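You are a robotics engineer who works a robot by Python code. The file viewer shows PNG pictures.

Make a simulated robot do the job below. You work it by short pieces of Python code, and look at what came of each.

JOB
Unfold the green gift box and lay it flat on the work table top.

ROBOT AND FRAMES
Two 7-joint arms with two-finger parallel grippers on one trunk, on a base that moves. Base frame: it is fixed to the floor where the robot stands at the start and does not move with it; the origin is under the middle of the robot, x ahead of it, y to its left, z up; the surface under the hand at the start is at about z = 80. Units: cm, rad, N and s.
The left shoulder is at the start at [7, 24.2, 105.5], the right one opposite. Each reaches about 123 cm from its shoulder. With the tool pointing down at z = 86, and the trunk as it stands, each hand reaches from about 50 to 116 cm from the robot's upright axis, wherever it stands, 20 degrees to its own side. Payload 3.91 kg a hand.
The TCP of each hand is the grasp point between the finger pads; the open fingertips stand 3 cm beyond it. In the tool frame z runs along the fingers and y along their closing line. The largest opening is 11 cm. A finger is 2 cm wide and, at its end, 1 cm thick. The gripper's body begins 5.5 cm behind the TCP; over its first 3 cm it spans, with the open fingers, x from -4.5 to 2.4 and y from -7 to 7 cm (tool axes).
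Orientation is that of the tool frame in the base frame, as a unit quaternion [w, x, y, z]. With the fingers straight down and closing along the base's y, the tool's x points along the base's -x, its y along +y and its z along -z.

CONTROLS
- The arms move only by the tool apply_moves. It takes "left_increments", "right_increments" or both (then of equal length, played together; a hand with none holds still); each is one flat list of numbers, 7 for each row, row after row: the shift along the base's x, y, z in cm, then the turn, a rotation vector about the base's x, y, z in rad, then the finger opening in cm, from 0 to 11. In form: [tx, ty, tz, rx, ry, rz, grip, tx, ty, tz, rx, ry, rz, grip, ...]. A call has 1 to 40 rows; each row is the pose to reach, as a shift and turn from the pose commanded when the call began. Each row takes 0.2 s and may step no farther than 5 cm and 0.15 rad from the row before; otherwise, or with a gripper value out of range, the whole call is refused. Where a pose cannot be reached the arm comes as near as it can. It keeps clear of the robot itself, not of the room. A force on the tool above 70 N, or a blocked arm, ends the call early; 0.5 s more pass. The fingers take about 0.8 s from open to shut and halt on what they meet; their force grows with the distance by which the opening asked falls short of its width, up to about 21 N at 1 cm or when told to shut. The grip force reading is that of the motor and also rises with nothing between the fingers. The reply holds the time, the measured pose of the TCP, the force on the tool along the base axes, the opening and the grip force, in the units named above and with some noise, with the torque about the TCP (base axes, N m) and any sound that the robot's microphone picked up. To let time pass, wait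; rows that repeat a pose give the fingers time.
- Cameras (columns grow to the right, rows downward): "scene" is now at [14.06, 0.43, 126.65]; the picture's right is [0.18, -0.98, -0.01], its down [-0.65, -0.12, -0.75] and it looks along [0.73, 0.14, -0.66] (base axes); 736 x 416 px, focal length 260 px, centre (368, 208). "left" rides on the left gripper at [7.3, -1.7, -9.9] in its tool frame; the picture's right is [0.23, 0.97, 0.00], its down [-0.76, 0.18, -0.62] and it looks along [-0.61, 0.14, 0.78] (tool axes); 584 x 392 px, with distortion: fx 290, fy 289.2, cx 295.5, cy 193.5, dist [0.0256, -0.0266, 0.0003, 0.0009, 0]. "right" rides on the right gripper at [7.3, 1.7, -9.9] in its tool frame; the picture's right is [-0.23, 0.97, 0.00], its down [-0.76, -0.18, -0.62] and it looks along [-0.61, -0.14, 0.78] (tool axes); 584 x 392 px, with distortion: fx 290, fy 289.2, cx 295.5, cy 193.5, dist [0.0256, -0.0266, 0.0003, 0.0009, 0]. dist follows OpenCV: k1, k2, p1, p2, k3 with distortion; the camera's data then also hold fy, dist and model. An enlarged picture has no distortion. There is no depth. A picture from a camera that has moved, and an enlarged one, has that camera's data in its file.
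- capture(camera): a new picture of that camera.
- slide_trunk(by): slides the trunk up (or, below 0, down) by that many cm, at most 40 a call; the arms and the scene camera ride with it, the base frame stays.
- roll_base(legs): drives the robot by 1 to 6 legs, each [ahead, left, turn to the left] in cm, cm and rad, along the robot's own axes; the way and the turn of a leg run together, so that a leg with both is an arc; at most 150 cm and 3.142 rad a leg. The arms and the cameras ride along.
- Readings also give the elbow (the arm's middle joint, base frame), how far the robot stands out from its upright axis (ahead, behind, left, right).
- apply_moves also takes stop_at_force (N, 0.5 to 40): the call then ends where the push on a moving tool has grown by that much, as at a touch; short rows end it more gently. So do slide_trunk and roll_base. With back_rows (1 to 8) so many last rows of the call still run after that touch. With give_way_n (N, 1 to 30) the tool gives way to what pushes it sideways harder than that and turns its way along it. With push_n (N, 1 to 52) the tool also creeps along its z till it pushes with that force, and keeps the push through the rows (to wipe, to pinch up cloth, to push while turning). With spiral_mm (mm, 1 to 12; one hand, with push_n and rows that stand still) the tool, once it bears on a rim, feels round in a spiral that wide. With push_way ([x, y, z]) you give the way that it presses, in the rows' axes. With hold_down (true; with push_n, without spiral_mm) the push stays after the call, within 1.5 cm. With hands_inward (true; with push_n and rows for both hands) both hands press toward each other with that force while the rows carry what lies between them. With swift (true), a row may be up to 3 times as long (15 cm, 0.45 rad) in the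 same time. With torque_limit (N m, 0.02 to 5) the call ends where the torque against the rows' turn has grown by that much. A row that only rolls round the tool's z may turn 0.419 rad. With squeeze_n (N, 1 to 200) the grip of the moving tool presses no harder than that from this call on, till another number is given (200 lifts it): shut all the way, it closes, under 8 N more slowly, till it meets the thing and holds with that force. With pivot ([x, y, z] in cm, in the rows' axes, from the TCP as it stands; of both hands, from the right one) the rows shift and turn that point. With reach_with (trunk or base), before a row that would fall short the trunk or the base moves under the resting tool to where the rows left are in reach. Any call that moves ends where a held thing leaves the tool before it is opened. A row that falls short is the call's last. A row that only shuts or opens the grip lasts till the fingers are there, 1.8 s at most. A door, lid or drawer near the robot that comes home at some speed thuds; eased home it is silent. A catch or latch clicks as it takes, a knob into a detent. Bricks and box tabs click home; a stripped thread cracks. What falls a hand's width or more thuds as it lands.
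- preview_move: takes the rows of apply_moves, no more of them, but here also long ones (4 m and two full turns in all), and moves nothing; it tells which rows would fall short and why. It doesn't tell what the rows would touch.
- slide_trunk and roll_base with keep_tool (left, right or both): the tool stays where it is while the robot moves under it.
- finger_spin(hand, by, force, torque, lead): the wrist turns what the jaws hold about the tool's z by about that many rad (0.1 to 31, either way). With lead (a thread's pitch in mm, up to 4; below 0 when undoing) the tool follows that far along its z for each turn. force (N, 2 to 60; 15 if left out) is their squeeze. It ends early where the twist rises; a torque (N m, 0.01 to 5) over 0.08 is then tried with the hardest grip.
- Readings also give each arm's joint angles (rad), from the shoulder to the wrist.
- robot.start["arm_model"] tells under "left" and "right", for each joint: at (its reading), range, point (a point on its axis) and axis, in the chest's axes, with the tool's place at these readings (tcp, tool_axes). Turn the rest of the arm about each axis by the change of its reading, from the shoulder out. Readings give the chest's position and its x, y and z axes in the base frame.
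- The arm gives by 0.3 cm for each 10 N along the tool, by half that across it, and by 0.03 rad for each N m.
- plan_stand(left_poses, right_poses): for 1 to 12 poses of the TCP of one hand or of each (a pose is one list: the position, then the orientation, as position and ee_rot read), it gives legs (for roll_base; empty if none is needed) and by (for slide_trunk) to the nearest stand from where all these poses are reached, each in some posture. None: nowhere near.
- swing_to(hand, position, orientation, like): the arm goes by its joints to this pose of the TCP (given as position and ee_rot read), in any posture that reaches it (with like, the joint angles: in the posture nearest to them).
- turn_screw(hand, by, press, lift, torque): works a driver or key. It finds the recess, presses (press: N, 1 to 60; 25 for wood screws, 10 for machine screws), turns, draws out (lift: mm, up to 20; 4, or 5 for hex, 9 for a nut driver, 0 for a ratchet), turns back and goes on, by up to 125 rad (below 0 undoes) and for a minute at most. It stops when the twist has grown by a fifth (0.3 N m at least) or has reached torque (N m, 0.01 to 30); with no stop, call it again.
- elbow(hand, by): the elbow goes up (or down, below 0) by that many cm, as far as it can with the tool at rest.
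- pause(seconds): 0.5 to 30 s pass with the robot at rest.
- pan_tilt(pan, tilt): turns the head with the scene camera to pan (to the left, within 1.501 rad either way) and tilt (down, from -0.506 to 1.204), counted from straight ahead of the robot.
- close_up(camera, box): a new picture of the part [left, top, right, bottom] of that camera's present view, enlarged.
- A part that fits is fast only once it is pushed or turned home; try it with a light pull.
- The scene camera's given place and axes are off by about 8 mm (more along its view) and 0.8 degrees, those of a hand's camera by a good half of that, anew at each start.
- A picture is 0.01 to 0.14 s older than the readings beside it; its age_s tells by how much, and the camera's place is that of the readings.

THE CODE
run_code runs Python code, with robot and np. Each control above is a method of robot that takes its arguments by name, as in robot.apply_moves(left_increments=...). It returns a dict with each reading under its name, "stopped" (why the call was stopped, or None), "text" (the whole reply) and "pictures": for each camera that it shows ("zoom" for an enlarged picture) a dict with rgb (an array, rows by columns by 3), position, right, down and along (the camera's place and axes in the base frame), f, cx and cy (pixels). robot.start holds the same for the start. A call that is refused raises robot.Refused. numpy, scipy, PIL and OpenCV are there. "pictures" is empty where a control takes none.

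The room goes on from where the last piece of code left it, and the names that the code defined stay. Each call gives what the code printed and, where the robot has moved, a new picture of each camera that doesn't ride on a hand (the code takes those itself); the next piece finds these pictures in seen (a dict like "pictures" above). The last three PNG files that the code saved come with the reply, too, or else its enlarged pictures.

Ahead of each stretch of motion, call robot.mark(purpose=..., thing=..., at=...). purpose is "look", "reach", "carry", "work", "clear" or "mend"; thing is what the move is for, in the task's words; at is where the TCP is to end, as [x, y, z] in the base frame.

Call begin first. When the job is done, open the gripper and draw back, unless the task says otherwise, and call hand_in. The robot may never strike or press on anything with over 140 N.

Request:
begin()

```text
The code runs in /workdir/runs/start0.
t: 0.0
left_position: [83.11, 36.58, 104.11]
left_ee_rot: [0.0, 0.0, 1.0, 0.001]
left_force: [0.4, 0.2, 0.9]
left_torque: [0.01, 0.01, 0.0]
left_gripper_width: 10.98
left_finger_force: 0.0
left_joint angles: [1.426, 0.848, -1.021, 1.562, 1.468, -2.002, 0.667]
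left_elbow: [45.16, 62.75, 101.96]
right_position: [73.24, -36.14, 111.24]
right_ee_rot: [0.0, 0.001, 1.0, 0.001]
right_force: [-0.4, 0.0, 0.7]
right_torque: [0.03, 0.01, -0.01]
right_gripper_width: 11.0
right_finger_force: 0.2
right_joint angles: [1.625, 0.955, -1.157, 1.775, -1.445, 2.018, -2.286]
right_elbow: [41.07, -66.63, 108.66]
trunk travel left (down, up): [-50.0, 44.0]
robot x, y, heading: [0.02, 0.12, 0.001]
stands out: [89.8, 27.0, 71.4, 77.0]
chest position: [0.02, -0.98, 105.53]
chest axes: [[1.0, 0.0, -0.0004], [0.0, 1.0, 0.01], [0.0004, -0.01, 0.9999]]
head pan, tilt: [0.185, 0.728]
at 0 s; pictures: scene
```

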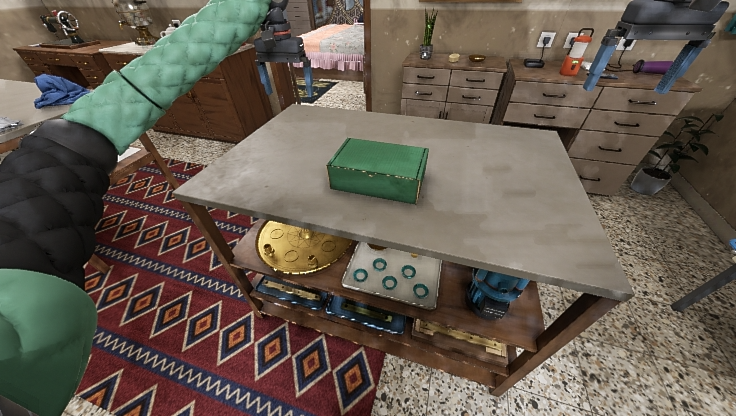

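```python
print(robot.start.keys())
print({k:v for k,v in robot.start['pictures']['scene'].items() if k!='rgb'})
from PIL import Image
z=robot.close_up(camera='scene',box=[315,125,440,215])
print(z['text'])
Image.fromarray(z['pictures']['zoom']['rgb']).save('z.png')
for c in ['left','right']:
    r=robot.capture(camera=c)
    Image.fromarray(r['pictures'][c]['rgb']).save(c+'.png')
    print({k:v for k,v in r['pictures'][c].items() if k!='rgb'})
print(robot.start['arm_model'])
```

```text
dict_keys(['stopped', 'text', 't', 'left_position', 'left_ee_rot', 'left_force', 'left_torque', 'left_gripper_width', 'left_finger_force', 'left_joint angles', 'left_elbow', 'right_position', 'right_ee_rot', 'right_force', 'right_torque', 'right_gripper_width', 'right_finger_force', 'right_joint angles', 'right_elbow', 'trunk travel left (down, up)', 'robot x, y, heading', 'stands out', 'chest position', 'chest axes', 'head pan, tilt', 'pictures', 'arm_model'])
{'position': array([ 14.06,   0.43, 126.65]), 'right': array([ 0.1845, -0.9828, -0.0099]), 'down': array([-0.6536, -0.1152, -0.748 ]), 'along': array([ 0.734 ,  0.1445, -0.6636]), 'f': 259.6, 'cx': 368.0, 'cy': 208.0, 'age_s': 0.037}
4.62 times; it has an f, cx and cy of its own
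{'position': array([ 75.81,  34.72, 114.05]), 'right': array([-2.278e-01,  9.738e-01, -2.000e-04]), 'down': array([0.7614, 0.1782, 0.6233]), 'along': array([ 0.6069,  0.1419, -0.782 ]), 'f': 290.0, 'cx': 295.5, 'cy': 193.5, 'fy': 289.2, 'dist': array([ 0.0256, -0.0266,  0.0003,  0.0009,  0.    ]), 'model': 'radial', 'age_s': 0.028}
{'position': array([ 65.87, -34.24, 121.18]), 'right': array([2.271e-01, 9.738e-01, 6.000e-04]), 'down': array([ 0.7613, -0.1779,  0.6235]), 'along': array([ 0.6073, -0.1411, -0.7818]), 'f': 290.0, 'cx': 295.5, 'cy': 193.5, 'fy': 289.2, 'dist': array([ 0.0256, -0.0266,  0.0003,  0.0009,  0.    ]), 'model': 'radial', 'age_s': 0.024}
{'left': {'at': [1.42558, 0.8484, -1.02189, 1.5619, 1.46817, -2.00172, 0.66602], 'range': [[-1.15192, 2.96706], [-0.40143, 2.56563], [-2.56563, 2.56563], [0.03491, 2.51327], [-2.86234, 2.86234], [-2.00713, 2.00713], [-3.00197, 3.00197]], 'point': [[6.96, 16.64, -0.23], [6.96, 25.3, -0.32], [17.58, 37.46, -1.99], [44.97, 63.74, -4.29], [58.79, 57.71, 2.16], [83.04, 38.93, 16.71], [83.05, 38.83, 11.21]], 'axis': [[0.0, -1.0, 0.01], [0.1444, 0.0099, 0.9895], [-0.6543, -0.7492, 0.103], [0.2642, -0.354, -0.8972], [-0.7144, 0.5531, -0.4286], [-0.6175, -0.7864, 0.0144], [-0.0007, 0.0188, 0.9998]], 'slides': [False, False, False, False, False, False, False], 'tcp': [83.05, 38.57, -2.29], 'tool_axes': [[-1.0, -0.0004, -0.0007], [-0.0004, 0.9998, -0.0188], [0.0007, -0.0188, -0.9998]]}, 'right': {'at': [1.62455, 0.954, -1.15698, 1.77535, -1.44478, 2.01778, -2.2869], 'range': [[-1.15192, 2.96706], [-0.40143, 2.56563], [-2.56563, 2.56563], [0.03491, 2.51327], [-2.86234, 2.86234], [-2.00713, 2.00713], [-3.00197, 3.00197]], 'point': [[6.96, -14.53, 0.08], [6.96, -23.2, 0.17], [16.33, -36.42, 0.81], [40.88, -65.31, 3.92], [52.98, -56.87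, 11.1], [73.06, -33.5, 25.34], [73.06, -33.6, 19.84]], 'axis': [[0.0, -1.0, 0.01], [0.0542, -0.01, -0.9985], [0.5776, -0.8154, 0.0395], [-0.3771, -0.2236, 0.8988], [0.5915, 0.6885, 0.4195], [-0.7544, 0.6563, -0.0135], [0.0009, -0.0195, -0.9998]], 'slides': [False, False, False, False, False, False, False], 'tcp': [73.08, -33.87, 6.34], 'tool_axes': [[-1.0, 0.0, -0.0009], [0.0, 0.9998, -0.0195], [0.0009, -0.0195, -0.9998]]}}
at 0 s; pictures: z.png, left.png, right.png
```

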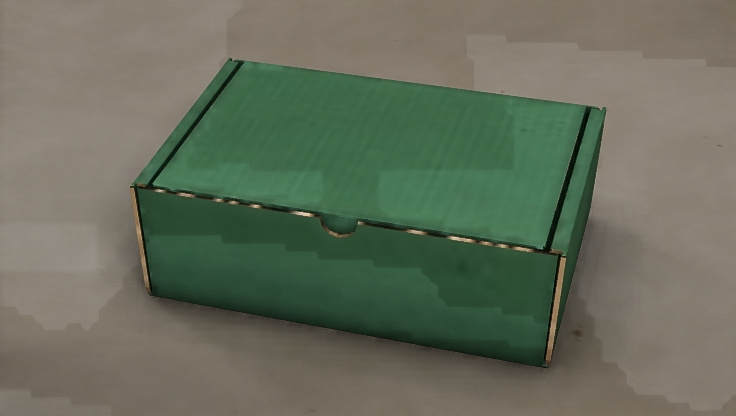

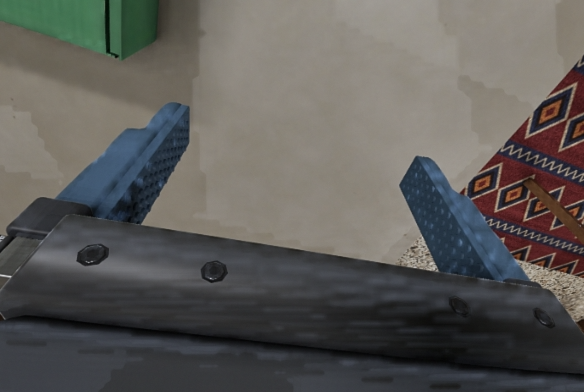

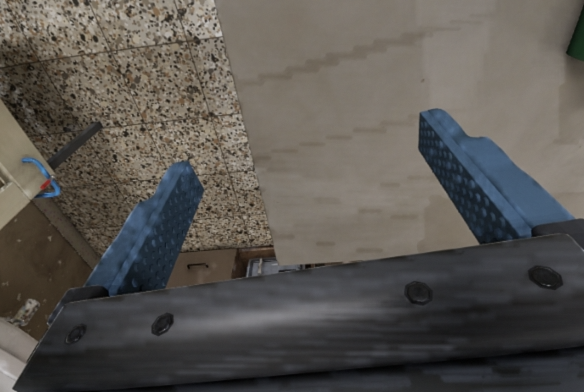

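```python
import cv2
from scipy.spatial.transform import Rotation as R
def ray(p,u,v):
    if 'dist' in p and p.get('dist') is not None:
        K=np.array([[p['f'],0,p['cx']],[0,p.get('fy',p['f']),p['cy']],[0,0,1.]])
        x,y=cv2.undistortPoints(np.array([[[u,v]]],float),K,np.array(p['dist']))[0,0]
    else:
        x=(u-p['cx'])/p['f'];y=(v-p['cy'])/p['f']
    d=np.array(p['along'])+x*np.array(p['right'])+y*np.array(p['down'])
    return np.array(p['position'],float),d/np.linalg.norm(d)
def onz(p,u,v,z):
    o,d=ray(p,u,v); return o+d*(z-o[2])/d[2]
def proj(p,P):
    q=np.array(P,float)-p['position']
    x,y,zz=q@p['right'],q@p['down'],q@p['along']
    x/=zz;y/=zz
    if 'dist' in p and p.get('dist') is not None:
        k1,k2,p1,p2,k3=p['dist'];r2=x*x+y*y
        s=1+k1*r2+k2*r2*r2
        x,y=x*s+2*p1*x*y+p2*(r2+2*x*x),y*s+p1*(r2+2*y*y)+2*p2*x*y
    return np.array([p['cx']+p['f']*x,p['cy']+p.get('fy',p['f'])*y])
def tri(*obs):
    A=np.zeros((3,3));b=np.zeros(3)
    for p,u,v in obs:
        o,d=ray(p,u,v);M=np.eye(3)-np.outer(d,d);A+=M;b+=M@o
    P=np.linalg.solve(A,b)
    return P,[np.linalg.norm(np.cross(P-ray(p,u,v)[0],ray(p,u,v)[1])) for p,u,v in obs]
def zoom(cam,box,name='z.png',gain=1):
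    z=robot.close_up(camera=cam,box=box)['pictures']['zoom']
    im=z['rgb']
    if gain!=1: im=(255*(im/255.)**(1/gain)).astype(np.uint8)
    Image.fromarray(im).save(name); return z
def cap(cam,name=None,gain=1):
    z=robot.capture(camera=cam)['pictures'][cam]
    im=z['rgb']
    if gain!=1: im=(255*(im/255.)**(1/gain)).astype(np.uint8)
    Image.fromarray(im).save(name or cam+'.png'); return z
np.set_printoptions(precision=2,suppress=True)
Z0=z['pictures']['zoom']; S0=robot.start['pictures']['scene']
L0=robot.capture(camera='left')['pictures']['left']
for n,(u,v) in dict(FLb=(150,295),FRb=(548,367)).items(): print(n,onz(Z0,u,v,80))
for n,(u,v) in dict(FL=(131,186),FR=(566,256),BL=(231,59),BR=(606,108)).items():
    for h in (86,87,88): print(n,onz(Z0,u,v,h))
for n,(u,v) in dict(FL=(173,192),FR=(633,294),BL=(294,104),BR=(557,131)).items(): print('table',n,onz(S0,u,v,80))
za=zoom('scene',[320,135,380,200],'za.png',1.3)
zb=zoom('scene',[375,140,435,210],'zb.png',1.3)
zc=zoom('left',[0,0,180,100],'zc.png',1.3)
```

```text
FLb [72.13 23.15 80.  ]
FRb [69.42 -2.22 80.  ]
FL [75.31 24.69 86.  ]
FL [73.8  24.09 87.  ]
FL [72.3 23.5 88. ]
FR [72.37 -2.44 86.  ]
FR [70.94 -2.37 87.  ]
FR [69.5 -2.3 88. ]
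BL [93.19 22.67 86.  ]
BL [91.25 22.12 87.  ]
BL [89.3  21.57 88.  ]
BR [90.35 -4.5  86.  ]
BR [88.48 -4.38 87.  ]
BR [86.6  -4.26 88.  ]
table FL [62.67 68.47 80.  ]
table FR [ 49.79 -44.97  80.  ]
table BL [135.91  61.25  80.  ]
table BR [124.43 -55.35  80.  ]
at 0 s; pictures: za.png, zb.png, zc.png
```

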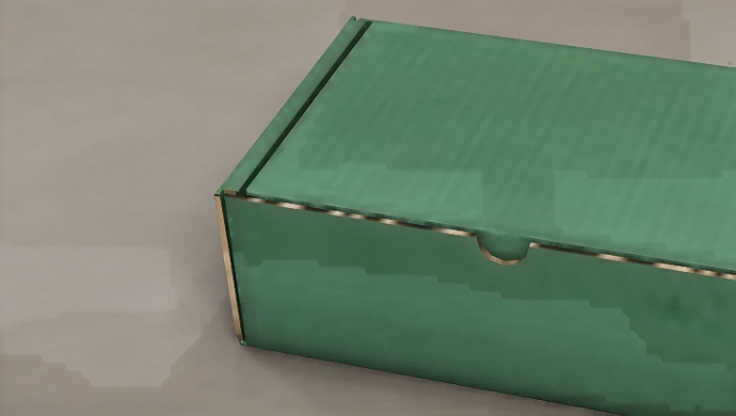

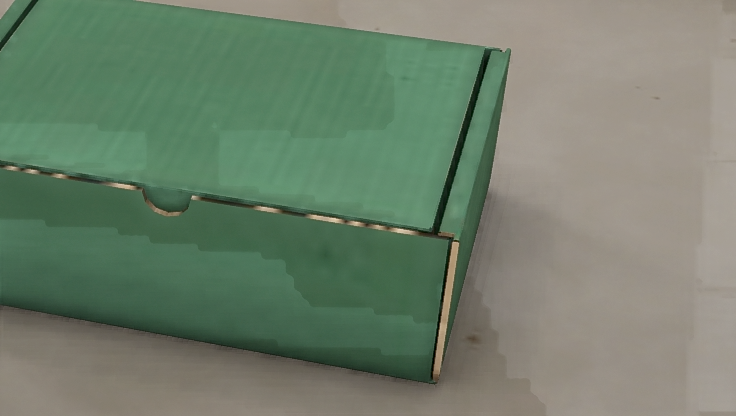

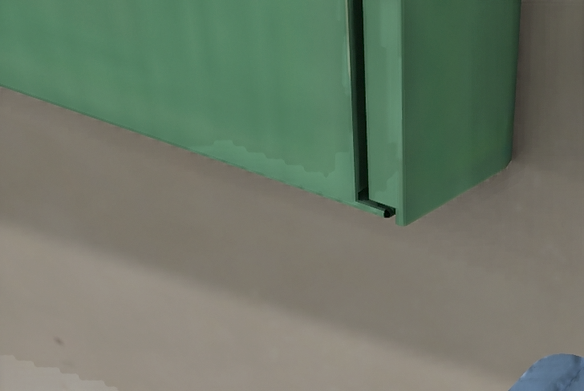

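```python
print(tri((za,353,17),(zc,404,226)))
for h in (79,79.5,80,80.5): print(h,onz(zc,512,160,h))
for h in (87,87.5,88,88.5): print(h,onz(zc,404,226,h),onz(zc,0,85,h),onz(zc,402,0,h))
zd=zoom('right',[524,0,584,70],'zd.png',1.5)
ze=zoom('scene',[355,160,390,185],'ze.png',1.3)
zf=zoom('left',[90,35,140,70],'zf.png',1.5)
```

```text
(array([85.73, 21.5 , 89.08]), [np.float64(1.0351099777314716), np.float64(1.0351099777314796)])
79 [85.6  21.58 79.  ]
79.5 [85.46 21.76 79.5 ]
80 [85.32 21.95 80.  ]
80.5 [85.18 22.14 80.5 ]
87 [85.81 21.49 87.  ] [84.57 11.74 87.  ] [80.29 22.15 87.  ]
87.5 [85.63 21.74 87.5 ] [84.41 12.16 87.5 ] [80.2  22.38 87.5 ]
88 [85.44 21.98 88.  ] [84.25 12.59 88.  ] [80.12 22.61 88.  ]
88.5 [85.26 22.22 88.5 ] [84.09 13.01 88.5 ] [80.04 22.85 88.5 ]
at 0 s; pictures: zd.png, ze.png, zf.png
```

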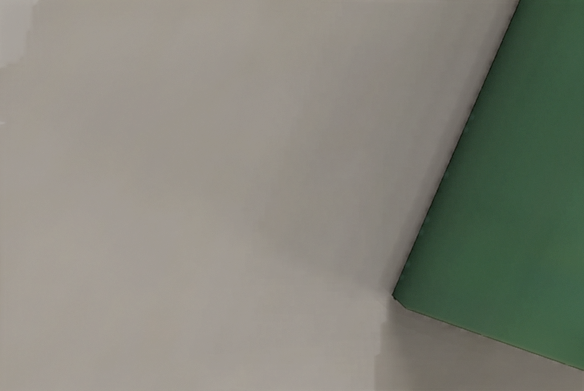

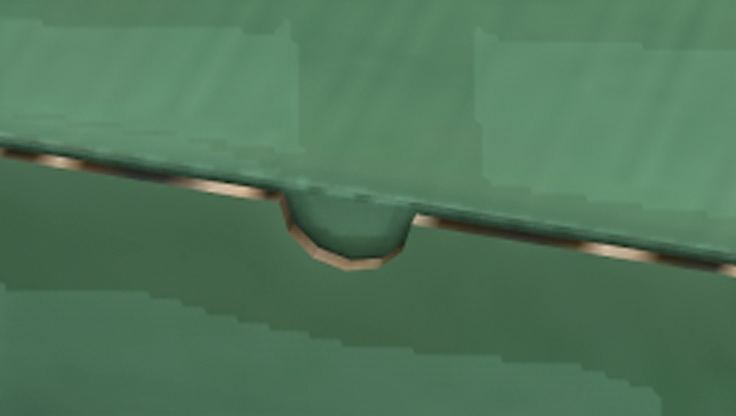

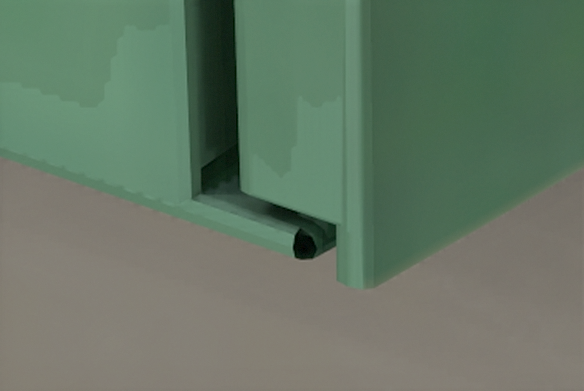

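```python
for h in (79,80,81): print(h,onz(zd,393,296,h))
f1=zoom('scene',[245,45,335,105],'f1.png',1.3)
f2=zoom('scene',[575,25,710,105],'f2.png',1.3)
f3=zoom('left',[100,85,250,200],'f3.png',1.3)
st=robot.start
for h,f in (('left',f1),('right',f2)):
    P=np.array(st[h+'_position'])
    for sy in (5.5,-5.5):
        for sx in (-1,1):
            print(h,sy,sx,proj(f,P+[sx,sy,-3]))
```

```text
79 [83.28 -1.   79.  ]
80 [82.87 -1.78 80.  ]
81 [82.45 -2.57 81.  ]
left 5.5 -1 [214.45 385.24]
left 5.5 1 [237.08 368.3 ]
left -5.5 -1 [471.82 400.62]
left -5.5 1 [489.75 383.01]
right 5.5 -1 [ 50.31 398.07]
right 5.5 1 [ 28.52 379.72]
right -5.5 -1 [385.26 415.08]
right -5.5 1 [353.01 395.66]
at 0 s; pictures: f1.png, f2.png, f3.png
```

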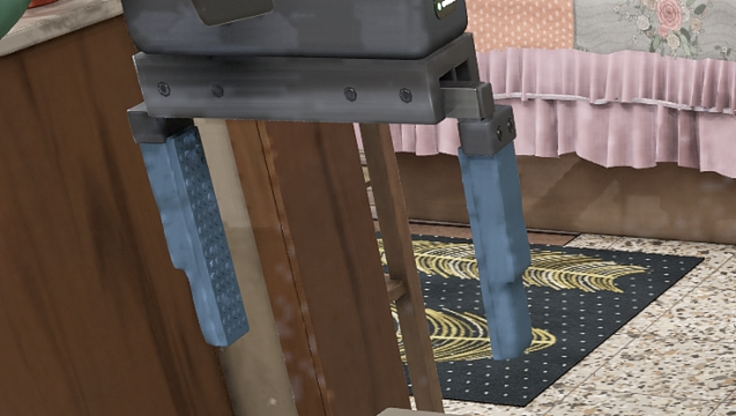

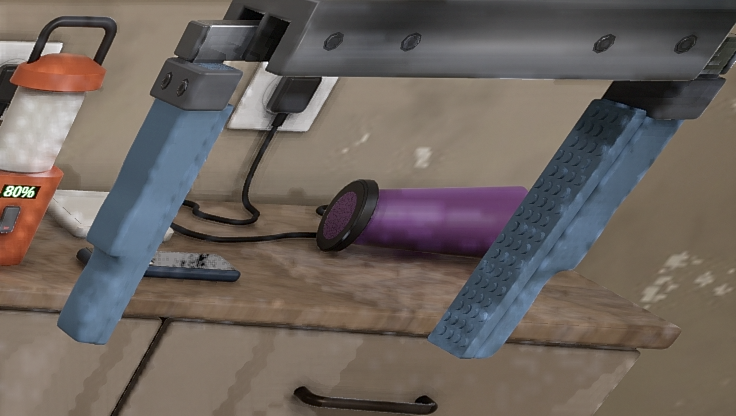

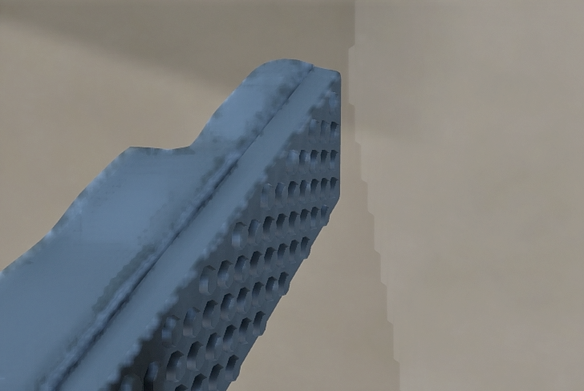

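```python
g1=zoom('left',[380,140,470,215],'g1.png',1.4)
g2=zoom('right',[140,140,230,215],'g2.png',1.4)
g3=zoom('right',[400,95,490,170],'g3.png',1.4)
def Rq(q): return R.from_quat([q[1],q[2],q[3],q[0]])
for h,fs in (('left',(f3,g1)),('right',(g2,g3))):
    P=np.array(st[h+'_position']);Rm=Rq(st[h+'_ee_rot'])
    for f,sy in zip(fs,(-5.5,5.5)):
        for sx in (-1,1):
            print(h,sy,sx,proj(f,P+Rm.apply([sx,sy,3])))
```

```text
left -5.5 -1 [335.16 207.48]
left -5.5 1 [335.6  81. ]
left 5.5 -1 [114.19 239.14]
left 5.5 1 [200.27  82.  ]
right -5.5 -1 [372.19 242.29]
right -5.5 1 [286.91  86.06]
right 5.5 -1 [ 73.99 274.03]
right 5.5 1 [73.63 81.08]
at 0 s; pictures: g1.png, g2.png, g3.png
```

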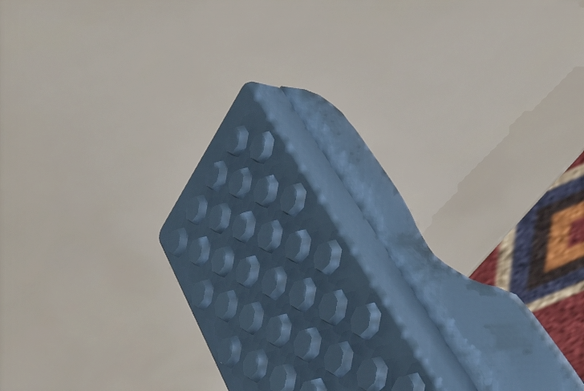

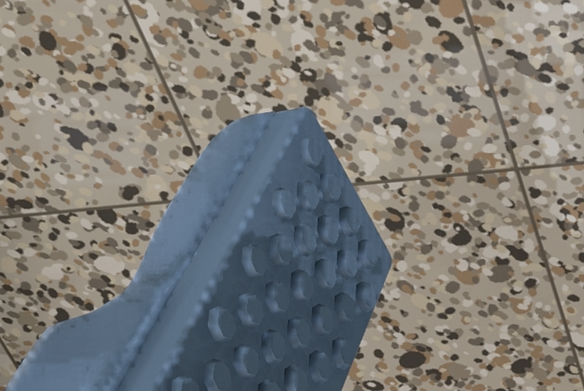

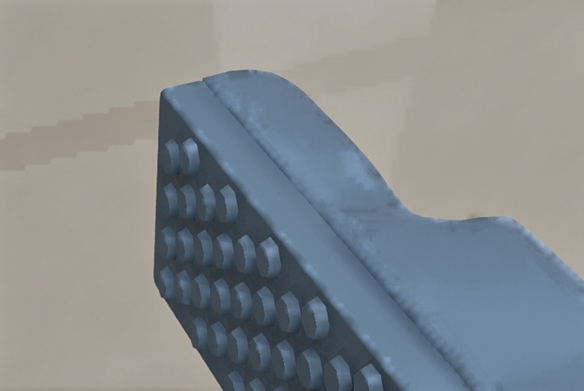

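```python
from scipy.optimize import least_squares
def corr(p,c):
    q=dict(p);M=np.array([p['right'],p['down'],p['along']]).T
    q['position']=np.array(p['position'])+M@c[:3]
    M2=M@R.from_rotvec(c[3:6]).as_matrix()
    q['right'],q['down'],q['along']=M2.T
    return q
def toolpt(h,l,s=None):
    s=s or st
    return np.array(s[h+'_position'])+Rq(s[h+'_ee_rot']).apply(l)
def boxpt(b,u,v,w):
    x,y,yaw,D,W,H,zt=b
    c,s=np.cos(yaw),np.sin(yaw)
    return np.array([x+c*u*D/2-s*v*W/2,y+s*u*D/2+c*v*W/2,zt+w*H])
def res(X,show=False):
    cs,cl,cr=X[:6],X[6:12],X[12:18];b=X[18:25];g,tz=X[25:27]
    r=[]
    def ob(p,c,P,uv,sig):
        e=(proj(corr(p,c),P)-uv)/(p['f']/270)/sig
        if show: print(uv,e*sig)
        r.extend(e)
    G=5.5+g;T=3+tz
    ob(f3,cl,toolpt('left',[1,-G,T]),(340,70),1);ob(f3,cl,toolpt('left',[-1,-G,T]),(340,197),1)
    ob(g1,cl,toolpt('left',[1,G,T]),(246,81),1);ob(g1,cl,toolpt('left',[-1,G,T]),(158,238),1)
    ob(g2,cr,toolpt('right',[1,-G,T]),(311,106),1);ob(g2,cr,toolpt('right',[-1,-G,T]),(393,261),1)
    ob(g3,cr,toolpt('right',[1,G,T]),(160,91),1);ob(g3,cr,toolpt('right',[-1,G,T]),(153,279),1)
    ob(f1,cs,toolpt('left',[1,G,T]),(226,347),.6);ob(f1,cs,toolpt('left',[-1,G,T]),(249,329),.6)
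    ob(f2,cs,toolpt('right',[1,-G,T]),(462,358),.6);ob(f2,cs,toolpt('right',[-1,-G,T]),(428,338),.6)
    ob(za,cs,boxpt(b,-1,1,0),(240,345),.5);ob(za,cs,boxpt(b,-1,1,1),(215,193),.5);ob(za,cs,boxpt(b,1,1,1),(351,16),.5)
    ob(zb,cs,boxpt(b,-1,-1,0),(438,384),.5);ob(zb,cs,boxpt(b,-1,-1,1),(460,239),.5);ob(zb,cs,boxpt(b,1,-1,1),(511,49),.5)
    ob(zc,cl,boxpt(b,1,1,1),(405,226),.7);ob(zc,cl,boxpt(b,1,1,0),(513,161),.7)
    ob(zd,cr,boxpt(b,1,-1,0),(392,297),.7)
    r.extend(cs[:3]/[.6,.6,1.2]);r.extend(cs[3:]/.01)
    for c in (cl,cr): r.extend(c[:3]/[.35,.35,.6]);r.extend(c[3:]/.006)
    r.append((b[6]-80)/1);r.append(g/.1);r.append(tz/.1)
    return np.array(r)
X0=np.r_[np.zeros(18),77,9,-.11,17,26,8,80,0,0]
sol=least_squares(res,X0);X=sol.x
np.set_printoptions(precision=3,suppress=True)
res(X,True);print(X[:6],X[6:12],X[12:18],X[18:25],X[25:],sep='\n')
print(np.sqrt(np.diag(np.linalg.inv(sol.jac.T@sol.jac)))[18:25])
CAL=dict(scene=X[:6],left=X[6:12],right=X[12:18]);B=X[18:25]
```

```text
(340, 70) [0.133 0.05 ]
(340, 197) [-0.143  0.637]
(246, 81) [ 0.206 -0.466]
(158, 238) [-0.337 -0.116]
(311, 106) [-0.294 -0.337]
(393, 261) [0.434 0.171]
(160, 91) [-0.168 -0.84 ]
(153, 279) [-0.018  0.935]
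(226, 347) [ 0.047 -0.019]
(249, 329) [-0.007  0.122]
(462, 358) [ 0.105 -0.041]
(428, 338) [-0.068  0.139]
(240, 345) [-0.247 -0.084]
(215, 193) [ 0.068 -0.036]
(351, 16) [0.113 0.119]
(438, 384) [0.104 0.071]
(460, 239) [-0.155 -0.085]
(511, 49) [-0.034 -0.052]
(405, 226) [-0.222 -0.429]
(513, 161) [0.269 0.421]
(392, 297) [-0.095  0.091]
[-0.543  0.457  0.886 -0.011 -0.009  0.007]
[-0.253  0.043  0.175 -0.002 -0.    -0.002]
[-0.398 -0.2    0.349 -0.002 -0.005  0.001]
[76.235 10.373 -0.114 16.009 24.934  7.958 80.159]
[ 0.125 -0.031]
[0.16  0.106 0.006 0.185 0.125 0.128 0.208]
at 0 s; pictures: none, as the robot has not moved
```

```python
BOX=dict(o=np.array([B[0],B[1],B[6]]),yaw=B[2])
def Rb(): return R.from_rotvec([0,0,BOX['yaw']])
def W(p): return BOX['o']+Rb().apply(p)
def Bx(P): return Rb().inv().apply(np.array(P)-BOX['o'])
def onb(p,cam,u,v,ax,val):
    o,d=ray(corr(p,CAL[cam]),u,v);o=Bx(o);d=Rb().inv().apply(d)
    return o+d*(val-o[ax])/d[ax]
for uv in ((281,196),(416,220),(358,270),(358,258),(600,255)): print('notch',onb(ze,'scene',*uv,0,-7.9))
for uv in ((375,288),(338,285),(338,222),(242,193),(200,198),(305,260),(100,182)): print('rim',onb(zf,'left',*uv,2,7.95))
for uv in ((460,239),(440,234),(432,230)): print('rimR',onb(zb,'scene',*uv,2,7.95))
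for n,(u,v) in dict(FL=(173,192),FR=(633,294),BL=(294,104),BR=(557,131)).items(): print('table',n,onb(S0,'scene',u,v,2,0))
print(Bx([0,0,80]))
import inspect
print([m for m in dir(robot) if not m.startswith('_')])
```

```text
notch [-7.9    1.13   7.851]
notch [-7.9   -1.113  7.804]
notch [-7.9   -0.14   6.655]
notch [-7.9   -0.142  6.889]
notch [-7.9   -4.118  7.697]
rim [ 8.033 12.52   7.95 ]
rim [ 8.105 12.257  7.95 ]
rim [ 7.633 12.265  7.95 ]
rim [ 7.662 11.597  7.95 ]
rim [ 7.805 11.302  7.95 ]
rim [ 8.001 12.027  7.95 ]
rim [ 7.939 10.608  7.95 ]
rimR [ -8.017 -12.505   7.95 ]
rimR [ -7.893 -11.667   7.95 ]
rimR [ -7.704 -11.306   7.95 ]
table FL [-21.67   55.518   0.   ]
table FR [-22.007 -55.25    0.   ]
table BL [47.798 55.25   0.   ]
table BR [ 47.796 -55.931   0.   ]
[-74.56  -18.978  -0.159]
['Refused', 'start']
at 0 s; pictures: none, as the robot has not moved
```

```python
from scipy.spatial.transform import Slerp
from scipy.interpolate import PchipInterpolator
np.set_printoptions(precision=2,suppress=True)
LAST=dict(robot.start)
R0=R.from_matrix(np.diag([-1,1,-1.]))
def rx(d): return R.from_rotvec([np.radians(d),0,0])
def ry(d): return R.from_rotvec([0,np.radians(d),0])
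def rz(d): return R.from_rotvec([0,0,np.radians(d)])
GR=dict(left=11.,right=11.)
def cur(h): return np.array(LAST[h+'_position'],float),Rq(LAST[h+'_ee_rot'])
def curb(h):
    p,r=cur(h); return Bx(p),Rb().inv()*r
def pose(pt,Rt,loc=(0,0,0),g=None):
    # box-frame point pt reached by tool point loc, tool rotation Rt in the box frame
    return (W(np.array(pt,float)-Rt.apply(loc)),Rb()*Rt,g)
def dense(h,wps,vs,ws):
    p0,r0=cur(h);P=[p0];Rr=[r0];G=[GR[h]]
    for p,r,g in wps: P.append(np.array(p));Rr.append(r);G.append(G[-1] if g is None else g)
    d=[max(np.linalg.norm(P[i+1]-P[i])/vs,(Rr[i+1]*Rr[i].inv()).magnitude()/ws,abs(G[i+1]-G[i])/3,1e-3) for i in range(len(P)-1)]
    s=np.r_[0,np.cumsum(d)]
    return s,np.array(P),Rr,G
def mkrows(h,wps,n=None,vs=3.5,ws=.105,ease=True,smooth=True):
    s,P,Rr,G=dense(h,wps,vs,ws)
    n=n or int(np.ceil(s[-1]*(1.15 if ease else 1)))+ (1 if ease else 0)
    t=np.arange(1,n+1)/n
    if ease: t=0.7*t+0.3*(1-np.cos(np.pi*t))/2
    ss=np.clip(t*s[-1],0,s[-1])
    PP=PchipInterpolator(s,P)(ss) if smooth else np.array([np.interp(ss,s,P[:,k]) for k in range(3)]).T
    RR=Slerp(s,R.concatenate(Rr))(ss);GG=np.interp(ss,s,G)
    return np.c_[PP-P[0],(RR*Rr[0].inv()).as_rotvec(),GG]
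def both(left=None,right=None,**k):
    o={h:mkrows(h,w,**k) for h,w in (('left',left),('right',right)) if w}
    n=max(len(v) for v in o.values())
    k=dict(k);k['n']=n
    return {h:mkrows(h,w,**k) for h,w in (('left',left),('right',right)) if w}
def show(r):
    for h in ('left','right'):
        if h+'_position' not in r: continue
        p=Bx(r[h+'_position']);Rt=Rb().inv()*Rq(r[h+'_ee_rot'])
        print(h,'tcp',p,'tip',p+Rt.apply([0,0,3]),'z',Rt.apply([0,0,1]),'y',Rt.apply([0,1,0]),'F',Rb().inv().apply(r[h+'_force']),'T',Rb().inv().apply(r[h+'_torque']),'g',r[h+'_gripper_width'],r[h+'_finger_force'])
    print('t',r.get('t'),'stopped',r.get('stopped'))
    ex=[l for l in r['text'].split('\n') if not l.startswith(('left_','right_','t:','trunk travel','robot x','stands out','chest','head pan'))]
    if ex: print(ex)
def run(rows,**k):
    r=robot.apply_moves(**{h+'_increments':[float(x) for x in np.array(v).ravel()] for h,v in rows.items()},**k)
    LAST.update(r)
    for h,v in rows.items(): GR[h]=float(np.array(v).reshape(-1,7)[-1,6])
    show(r);return r
def prev(rows):
    r=robot.preview_move(**{h+'_increments':[float(x) for x in np.array(v).ravel()] for h,v in rows.items()})
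    print(r['text']);return r
def mark(purpose,thing,at): robot.mark(purpose=purpose,thing=thing,at=[float(x) for x in at])
RL1=rx(-25)*rz(-90)*R0
RR1=rz(12)*ry(-45)*R0
print(RL1.as_matrix(),RR1.as_matrix())
tipR=(-1,-3.6,3)
wl=[pose((-2,12.6,10.5),RL1,(0,0,3),7)]
wr=[pose((-14,-10,14),rz(10)*ry(-38)*R0,tipR,6),pose((-11,0,7.7),RR1,tipR,6)]
rows=both(wl,wr);print(len(rows['left']));_=prev(rows)
```

```text
[[-0.    1.    0.  ]
 [ 0.91  0.   -0.42]
 [-0.42 -0.   -0.91]] [[-0.69 -0.21  0.69]
 [-0.15  0.98  0.15]
 [-0.71  0.   -0.71]]
21
every row is in reach
at 0 s; pictures: scene
```

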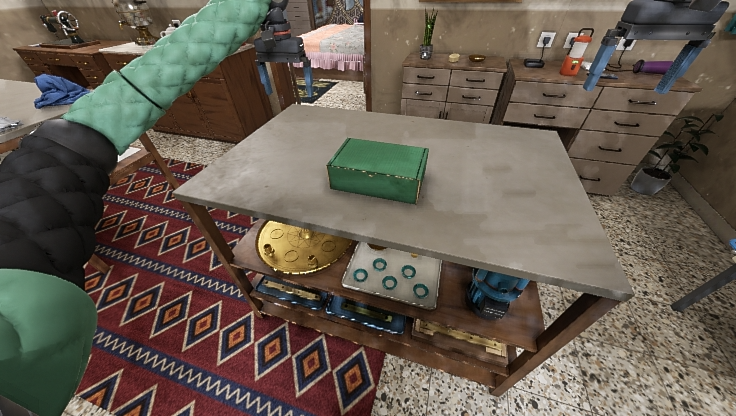

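```python
mark('reach','green gift box: left rim and thumb notch of the lid',wr[-1][0])
r=run(rows)
L1=cap('left',gain=1.2);R1=cap('right',gain=1.2)
print(r['left_elbow'],r['right_elbow'],r['left_joint angles'],r['right_joint angles'])
```

```text
left tcp [-2.11 13.94 12.99] tip [-2.12 12.67 10.27] z [-0.   -0.42 -0.91] y [ 1.  0. -0.] F [-1.14  0.27  0.2 ] T [-0.01 -0.01  0.  ] g 7.0 0.1
right tcp [-14.66   3.1    9.06] tip [-12.59   3.53   6.94] z [ 0.69  0.14 -0.71] y [-0.21  0.98 -0.  ] F [-1.4  -0.97 -0.1 ] T [-0.02  0.01 -0.01] g 6.04 0.0
t 5.5 stopped None
["left joints allow a turn about the tool's z of: [2.094, -3.84]", "right joints allow a turn about the tool's z of: [4.887, -2.269]"]
[41.01, 65.59, 97.25] [60.22, -33.38, 108.2] [1.272, 0.932, -1.091, 1.801, 1.784, -1.545, -0.827] [1.627, 0.244, -1.689, 2.128, -2.342, 1.644, -1.34]
at 5 s; pictures: scene, left.png, right.png
```

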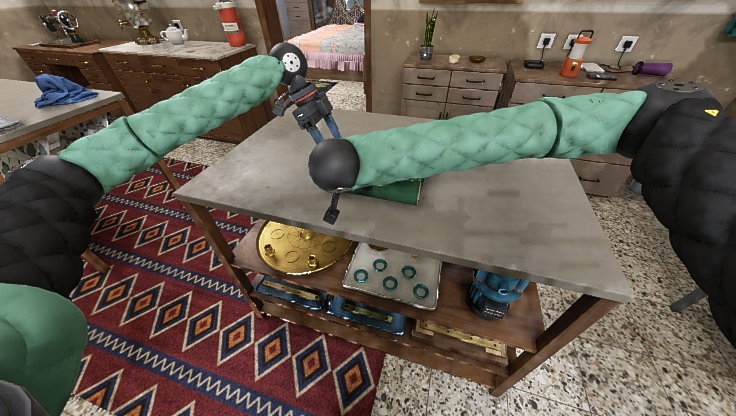

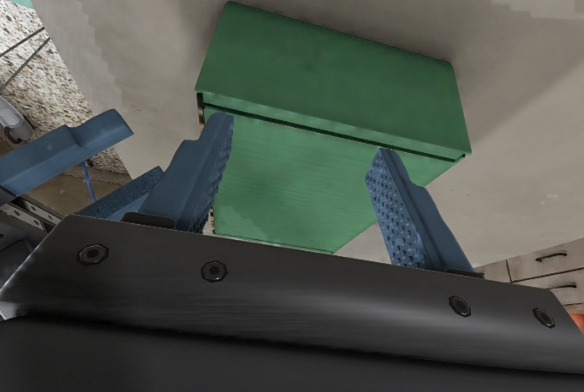

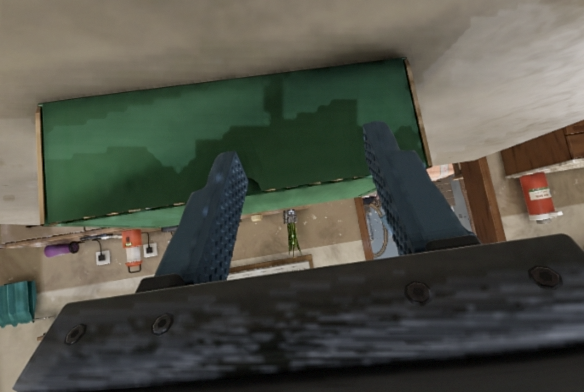

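```python
def overlay(p,cam,segs,name,gain=1.3,scale=2,flip=False):
    q=corr(p,CAL[cam]);im=(255*(p['rgb']/255.)**(1/gain)).astype(np.uint8)
    im=cv2.resize(im,None,fx=scale,fy=scale,interpolation=cv2.INTER_CUBIC)
    for s in segs:
        for pt in s:
            Pw=W(pt)
            if (Pw-q['position'])@q['along']<1: continue
            uv=(proj(q,Pw)+.5)*scale-.5
            if np.abs(uv).max()<5000: cv2.circle(im,tuple(int(round(x)) for x in uv),2,(255,0,0),-1)
    if flip: im=im[::-1,::-1]
    Image.fromarray(im).save(name)
corners=[[(su*8,sv*12.5,w) for su in (-1,1) for sv in (-1,1) for w in (0,7.95)]]
notch=[[(-7.9,1.12*np.cos(a),7.85-1.12*np.sin(a)) for a in np.linspace(0,np.pi,7)]]
overlay(L1,'left',corners+notch,'o1.png');overlay(R1,'right',corners+notch,'o2.png')
n1=zoom('right',[190,140,290,215],'n1.png',1.6)
```

```text
at 5 s; pictures: o1.png, o2.png, n1.png
```

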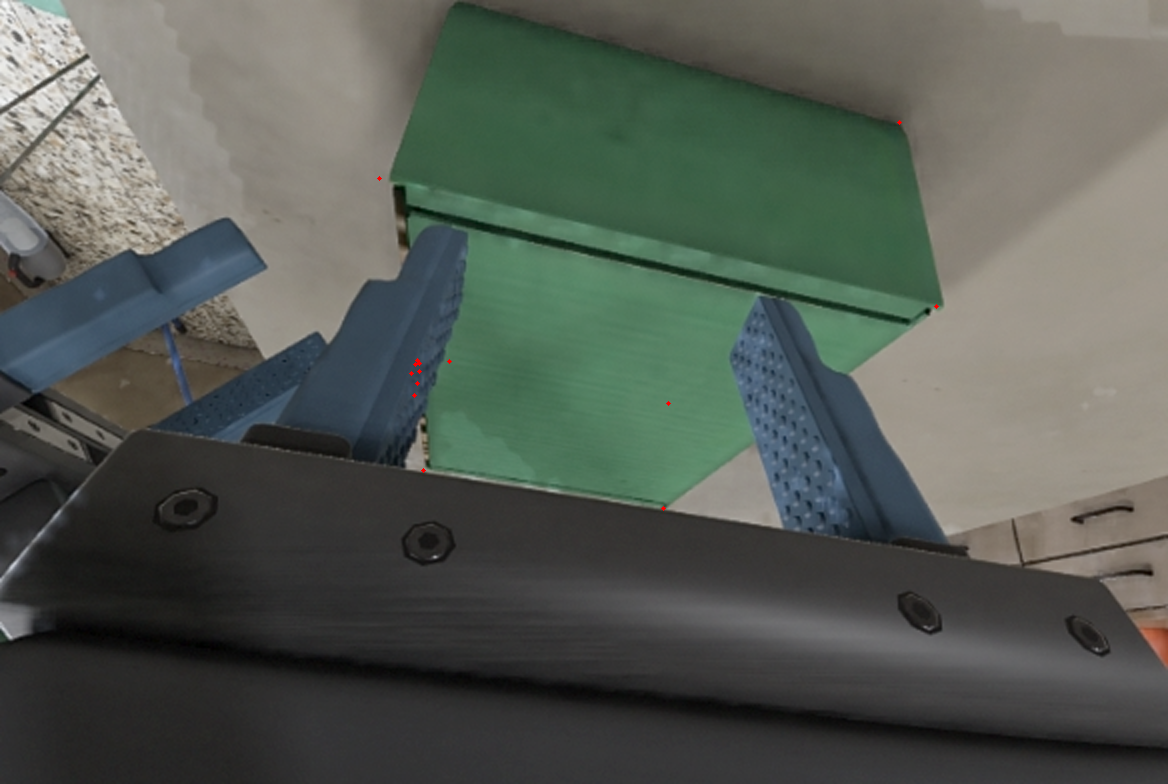

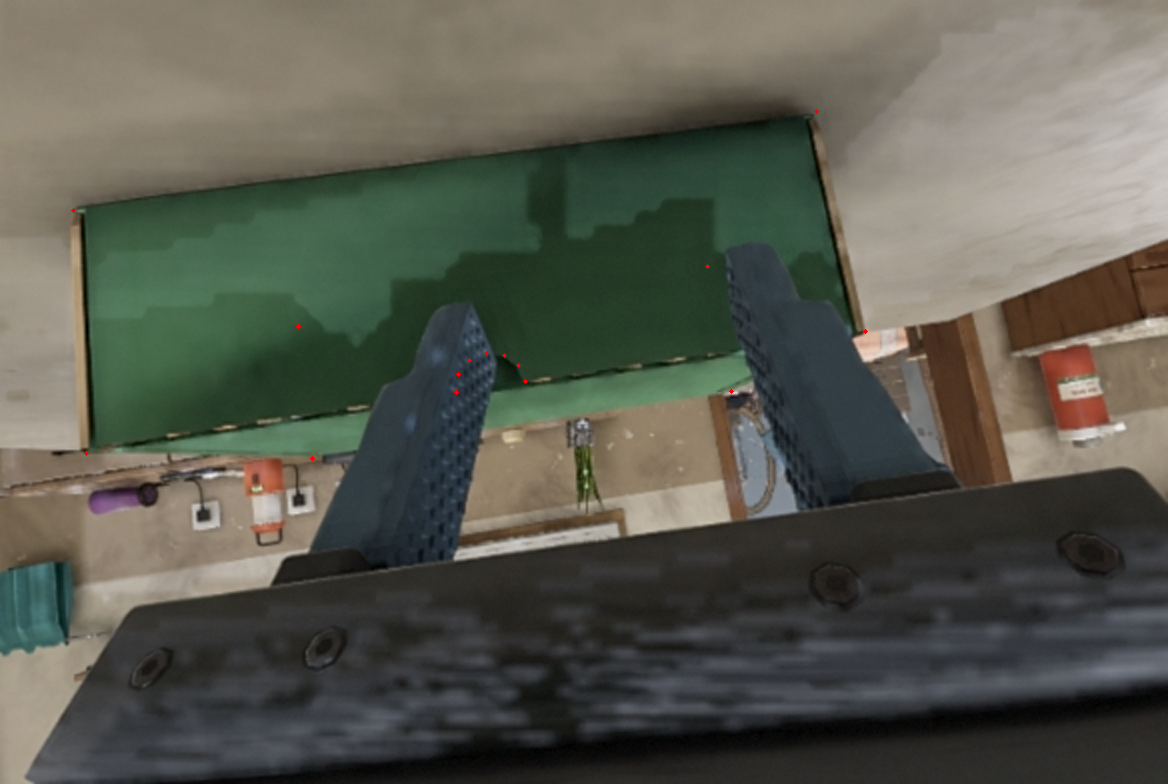

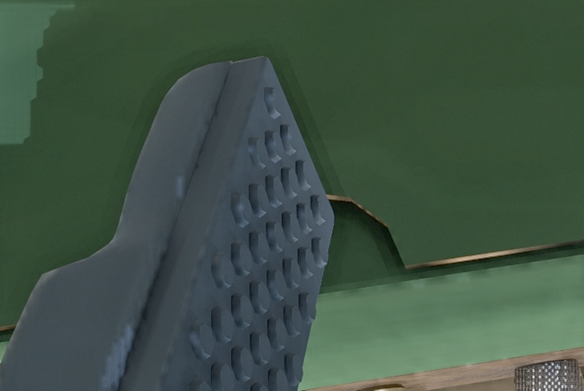

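```python
res0=res
def res2(X,show=False):
    r=list(res0(X));cl,cr=X[6:12],X[12:18];b=X[18:25]
    for p,c,k,uv in ((L1,cl,(-1,1,1),(391,180)),(L1,cl,(1,1,1),(943,306)),(L1,cl,(1,1,0),(903,122)),(R1,cr,(-1,-1,0),(72,210)),(R1,cr,(-1,-1,1),(81,452)),(R1,cr,(-1,1,0),(818,112)),(R1,cr,(-1,1,1),(866,333))):
        e=proj(corr(p,c),boxpt(b,*k))-(np.array(uv)/2-.25)
        if show: print(k,e)
        r.extend(e/.8)
    return np.array(r)
sol=least_squares(res2,X);X=sol.x;res2(X,True)
np.set_printoptions(precision=3);print(X[:6],X[6:12],X[12:18],X[18:25],X[25:],sep='\n');np.set_printoptions(precision=2)
CAL=dict(scene=X[:6],left=X[6:12],right=X[12:18]);B=X[18:25]
BOX=dict(o=np.array([B[0],B[1],B[6]]),yaw=B[2])
for uv in ((405,267),(388,228),(350,198),(328,196),(584,241)): print(onb(n1,'right',*uv,0,-B[3]/2+.08))
for uv in ((405,280),): print(onb(n1,'right',*uv,0,-B[3]/2+.45))
p,Rt=curb('right');print(p+Rt.apply(tipR))
```

```text
(-1, 1, 1) [-0.63 -1.03]
(1, 1, 1) [-0.74  0.33]
(1, 1, 0) [ 0.45 -0.43]
(-1, -1, 0) [-0.44 -0.35]
(-1, -1, 1) [0.7 0.4]
(-1, 1, 0) [-0.98  0.44]
(-1, 1, 1) [-0.35 -0.08]
[-0.26   0.268  0.912 -0.013 -0.012  0.007]
[-0.256 -0.016  0.304 -0.003 -0.001 -0.003]
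[-0.393 -0.221  0.565 -0.002 -0.005 -0.001]
[76.377 10.311 -0.118 15.794 25.123  7.981 80.103]
[ 0.063 -0.021]
[-7.82  1.1   7.9 ]
[-7.82  0.96  7.38]
[-7.82  0.55  6.93]
[-7.82  0.28  6.86]
[-7.82  3.36  7.92]
[-7.45  1.06  8.01]
[-11.31   0.15   7.71]
at 5 s; pictures: none, as the robot has not moved
```

```python
w=[pose((-2,12.65,7.6),RL1,(0,0,3),7)]
mark('work','hold the green gift box down by its left rim',w[-1][0])
r=run({'left':mkrows('left',w,vs=.6,ease=False)},stop_at_force=5)
r=run({'left':np.tile([0,0,0,0,0,0,7],(4,1))},push_n=12,push_way=[0,0,-1],hold_down=True)
L2=cap('left',gain=1.2)
```

```text
left tcp [-1.87 14.08 10.54] tip [-1.87 12.81  7.82] z [-0.   -0.42 -0.91] y [ 1.   -0.01  0.  ] F [1.95 0.53 3.2 ] T [-0.03 -0.17  0.07] g 7.04 0.7
right tcp [-14.84   3.05   9.14] tip [-12.77   3.49   7.01] z [ 0.69  0.15 -0.71] y [-0.21  0.98 -0.  ] F [-0.26 -0.33  0.3 ] T [-0.02 -0.01 -0.01] g 6.04 0.0
t 7.2 stopped None
["left joints allow a turn about the tool's z of: [2.094, -3.84]"]
left tcp [-1.85 14.07 10.53] tip [-1.85 12.78  7.82] z [ 0.   -0.43 -0.9 ] y [ 1.   -0.01  0.  ] F [ 3.56 -1.19 12.6 ] T [-0.21  0.08  0.02] g 6.99 0.0
right tcp [-14.87   3.04   9.14] tip [-12.8    3.48   7.01] z [ 0.69  0.15 -0.71] y [-0.21  0.98 -0.  ] F [-0.54 -0.57  0.3 ] T [ 0.02 -0.02 -0.02] g 6.04 0.1
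t 8.2 stopped None
["left joints allow a turn about the tool's z of: [2.094, -3.84]"]
at 8 s; pictures: scene, left.png
```

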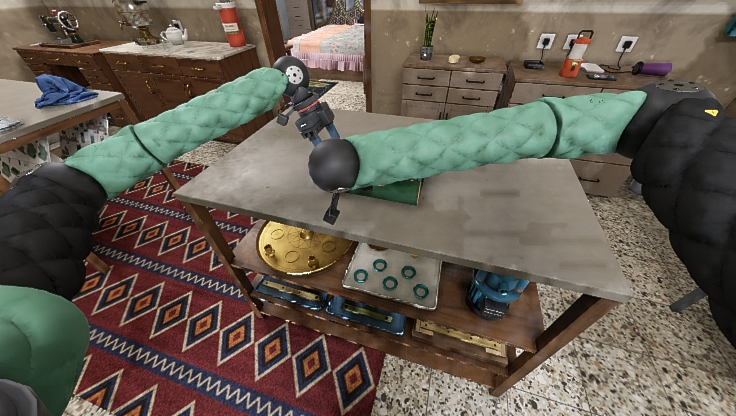

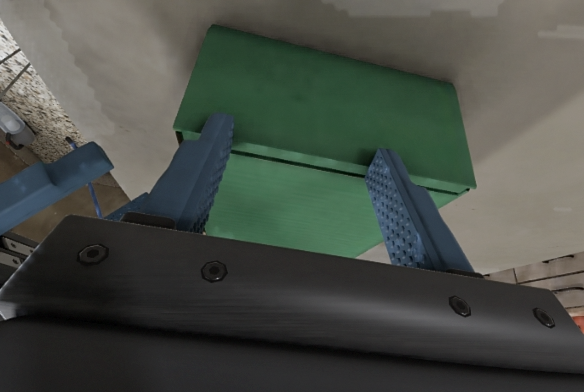

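```python
tipR=(-1,-3.5,3)
def tip(h,loc):
    p,Rt=curb(h);return p+Rt.apply(loc)
w=[pose((-8.8,0,7.47),RR1,tipR,6),pose((-6.9,0,7.47),RR1,tipR,6)]
mark('reach','thumb notch of the green gift box',w[-1][0])
r=run({'right':mkrows('right',w,vs=.35,ease=False)},stop_at_force=3)
print(tip('right',tipR))
R2=cap('right',gain=1.4);n2=zoom('right',[190,130,290,205],'n1.png',1.6);L2=cap('left',gain=1.2)
```

```text
left tcp [-1.86 14.1  10.53] tip [-1.85 12.81  7.82] z [ 0.   -0.43 -0.9 ] y [ 1.   -0.    0.01] F [ 2.04 -0.26 12.1 ] T [-0.22  0.07  0.13] g 6.99 0.0
right tcp [-11.29   2.89   8.94] tip [-9.21  3.33  6.81] z [ 0.69  0.15 -0.71] y [-0.21  0.98 -0.  ] F [0.57 0.27 0.2 ] T [ 0.04  0.02 -0.04] g 6.04 0.0
t 11.1 stopped stopped in row 12 (right hand): the force on the tool changed by as much as was asked; the commanded pose now lies on the row's line, as far along as the tool got
["right joints allow a turn about the tool's z of: [4.887, -2.269]", "stopped in row 12 (right hand): the force on the tool changed by as much as was asked; the commanded pose now lies on the row's line, as far along as the tool got"]
[-7.79  0.06  7.53]
at 11 s; pictures: scene, right.png, n1.png, left.png
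```

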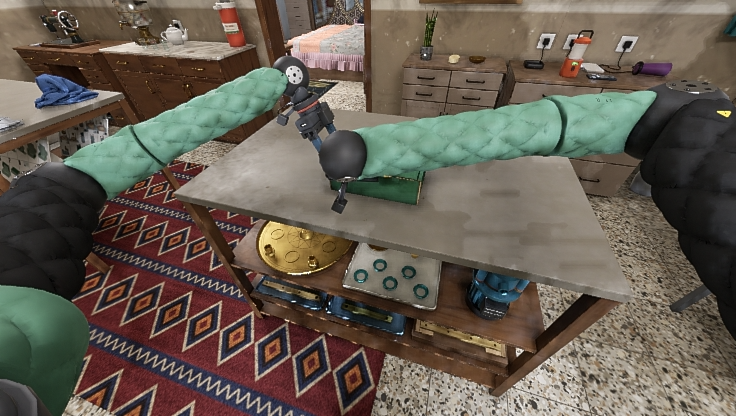

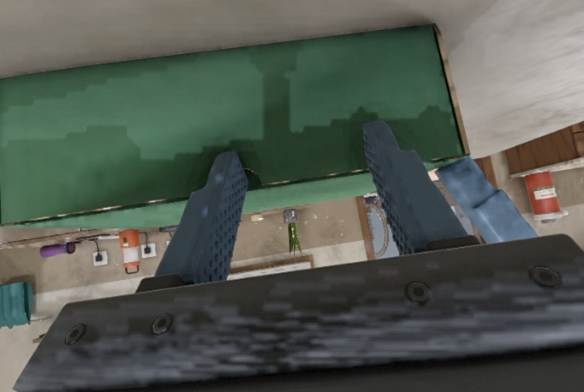

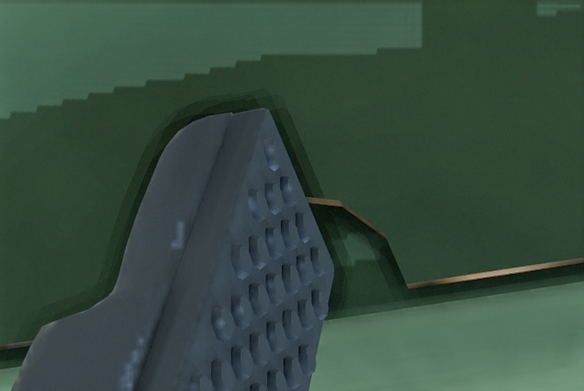

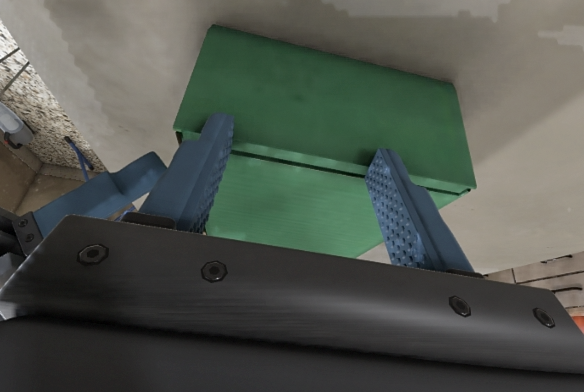

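```python
U=Rb().apply([1,0,0]);V=Rb().apply([0,1,0])
mark('work','lift the lid of the green gift box by its tuck flap',cur('right')[0]+[0,0,1.2])
r=run({'right':np.tile([0,0,0,0,0,0,6],(5,1))},push_n=4,push_way=[float(x) for x in U])
print(tip('right',tipR))
n2=zoom('right',[190,130,290,205],'n1.png',1.6)
```

```text
left tcp [-1.87 14.11 10.53] tip [-1.86 12.82  7.82] z [ 0.   -0.43 -0.9 ] y [1. 0. 0.] F [ 2.26 -0.34 11.2 ] T [-0.21  0.07  0.17] g 6.99 0.0
right tcp [-11.14   2.88   8.9 ] tip [-9.07  3.31  6.77] z [ 0.69  0.14 -0.71] y [-0.21  0.98 -0.  ] F [-2.18  0.55 -0.4 ] T [ 0.    0.05 -0.05] g 5.99 0.0
t 12.2 stopped None
["right joints allow a turn about the tool's z of: [4.887, -2.269]"]
[-7.66  0.03  7.48]
at 12 s; pictures: scene, n1.png
```

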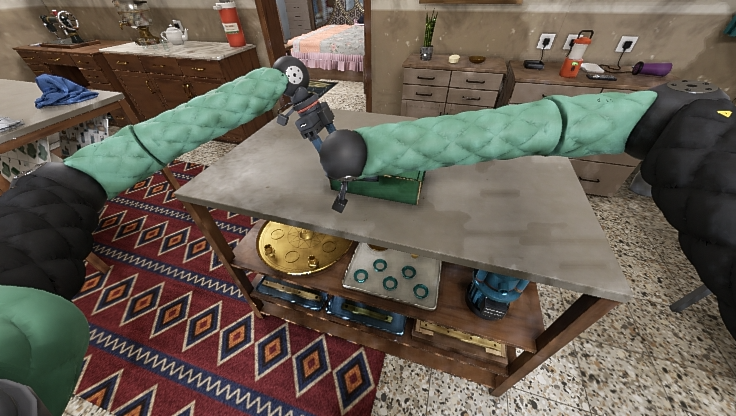

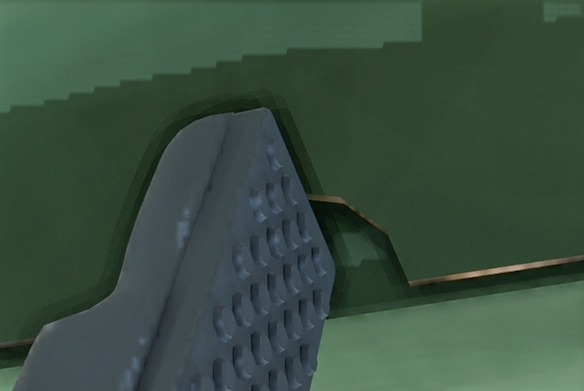

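```python
zs=[0,0,.1,.25,.45,.7,.95,1.2,1.4,1.5]
r=run({'right':np.array([[0,0,z,0,0,0,6] for z in zs])},push_n=5,push_way=[float(x) for x in U])
print(tip('right',tipR))
R2=cap('right',gain=1.4);L2=cap('left',gain=1.2)
```

```text
left tcp [-1.88 14.12 10.52] tip [-1.86 12.83  7.8 ] z [ 0.01 -0.43 -0.9 ] y [ 1.   -0.    0.01] F [ 1.64  0.6  11.3 ] T [-0.2   0.06  0.17] g 7.0 0.1
right tcp [-10.39   2.98  10.49] tip [-8.32  3.42  8.36] z [ 0.69  0.15 -0.71] y [-0.21  0.98 -0.  ] F [-0.74  0.31  0.1 ] T [0.02 0.04 0.02] g 6.02 0.0
t 14.5 stopped None
["right joints allow a turn about the tool's z of: [5.061, -2.269]"]
[-6.89  0.15  9.07]
at 14 s; pictures: scene, right.png, left.png
```

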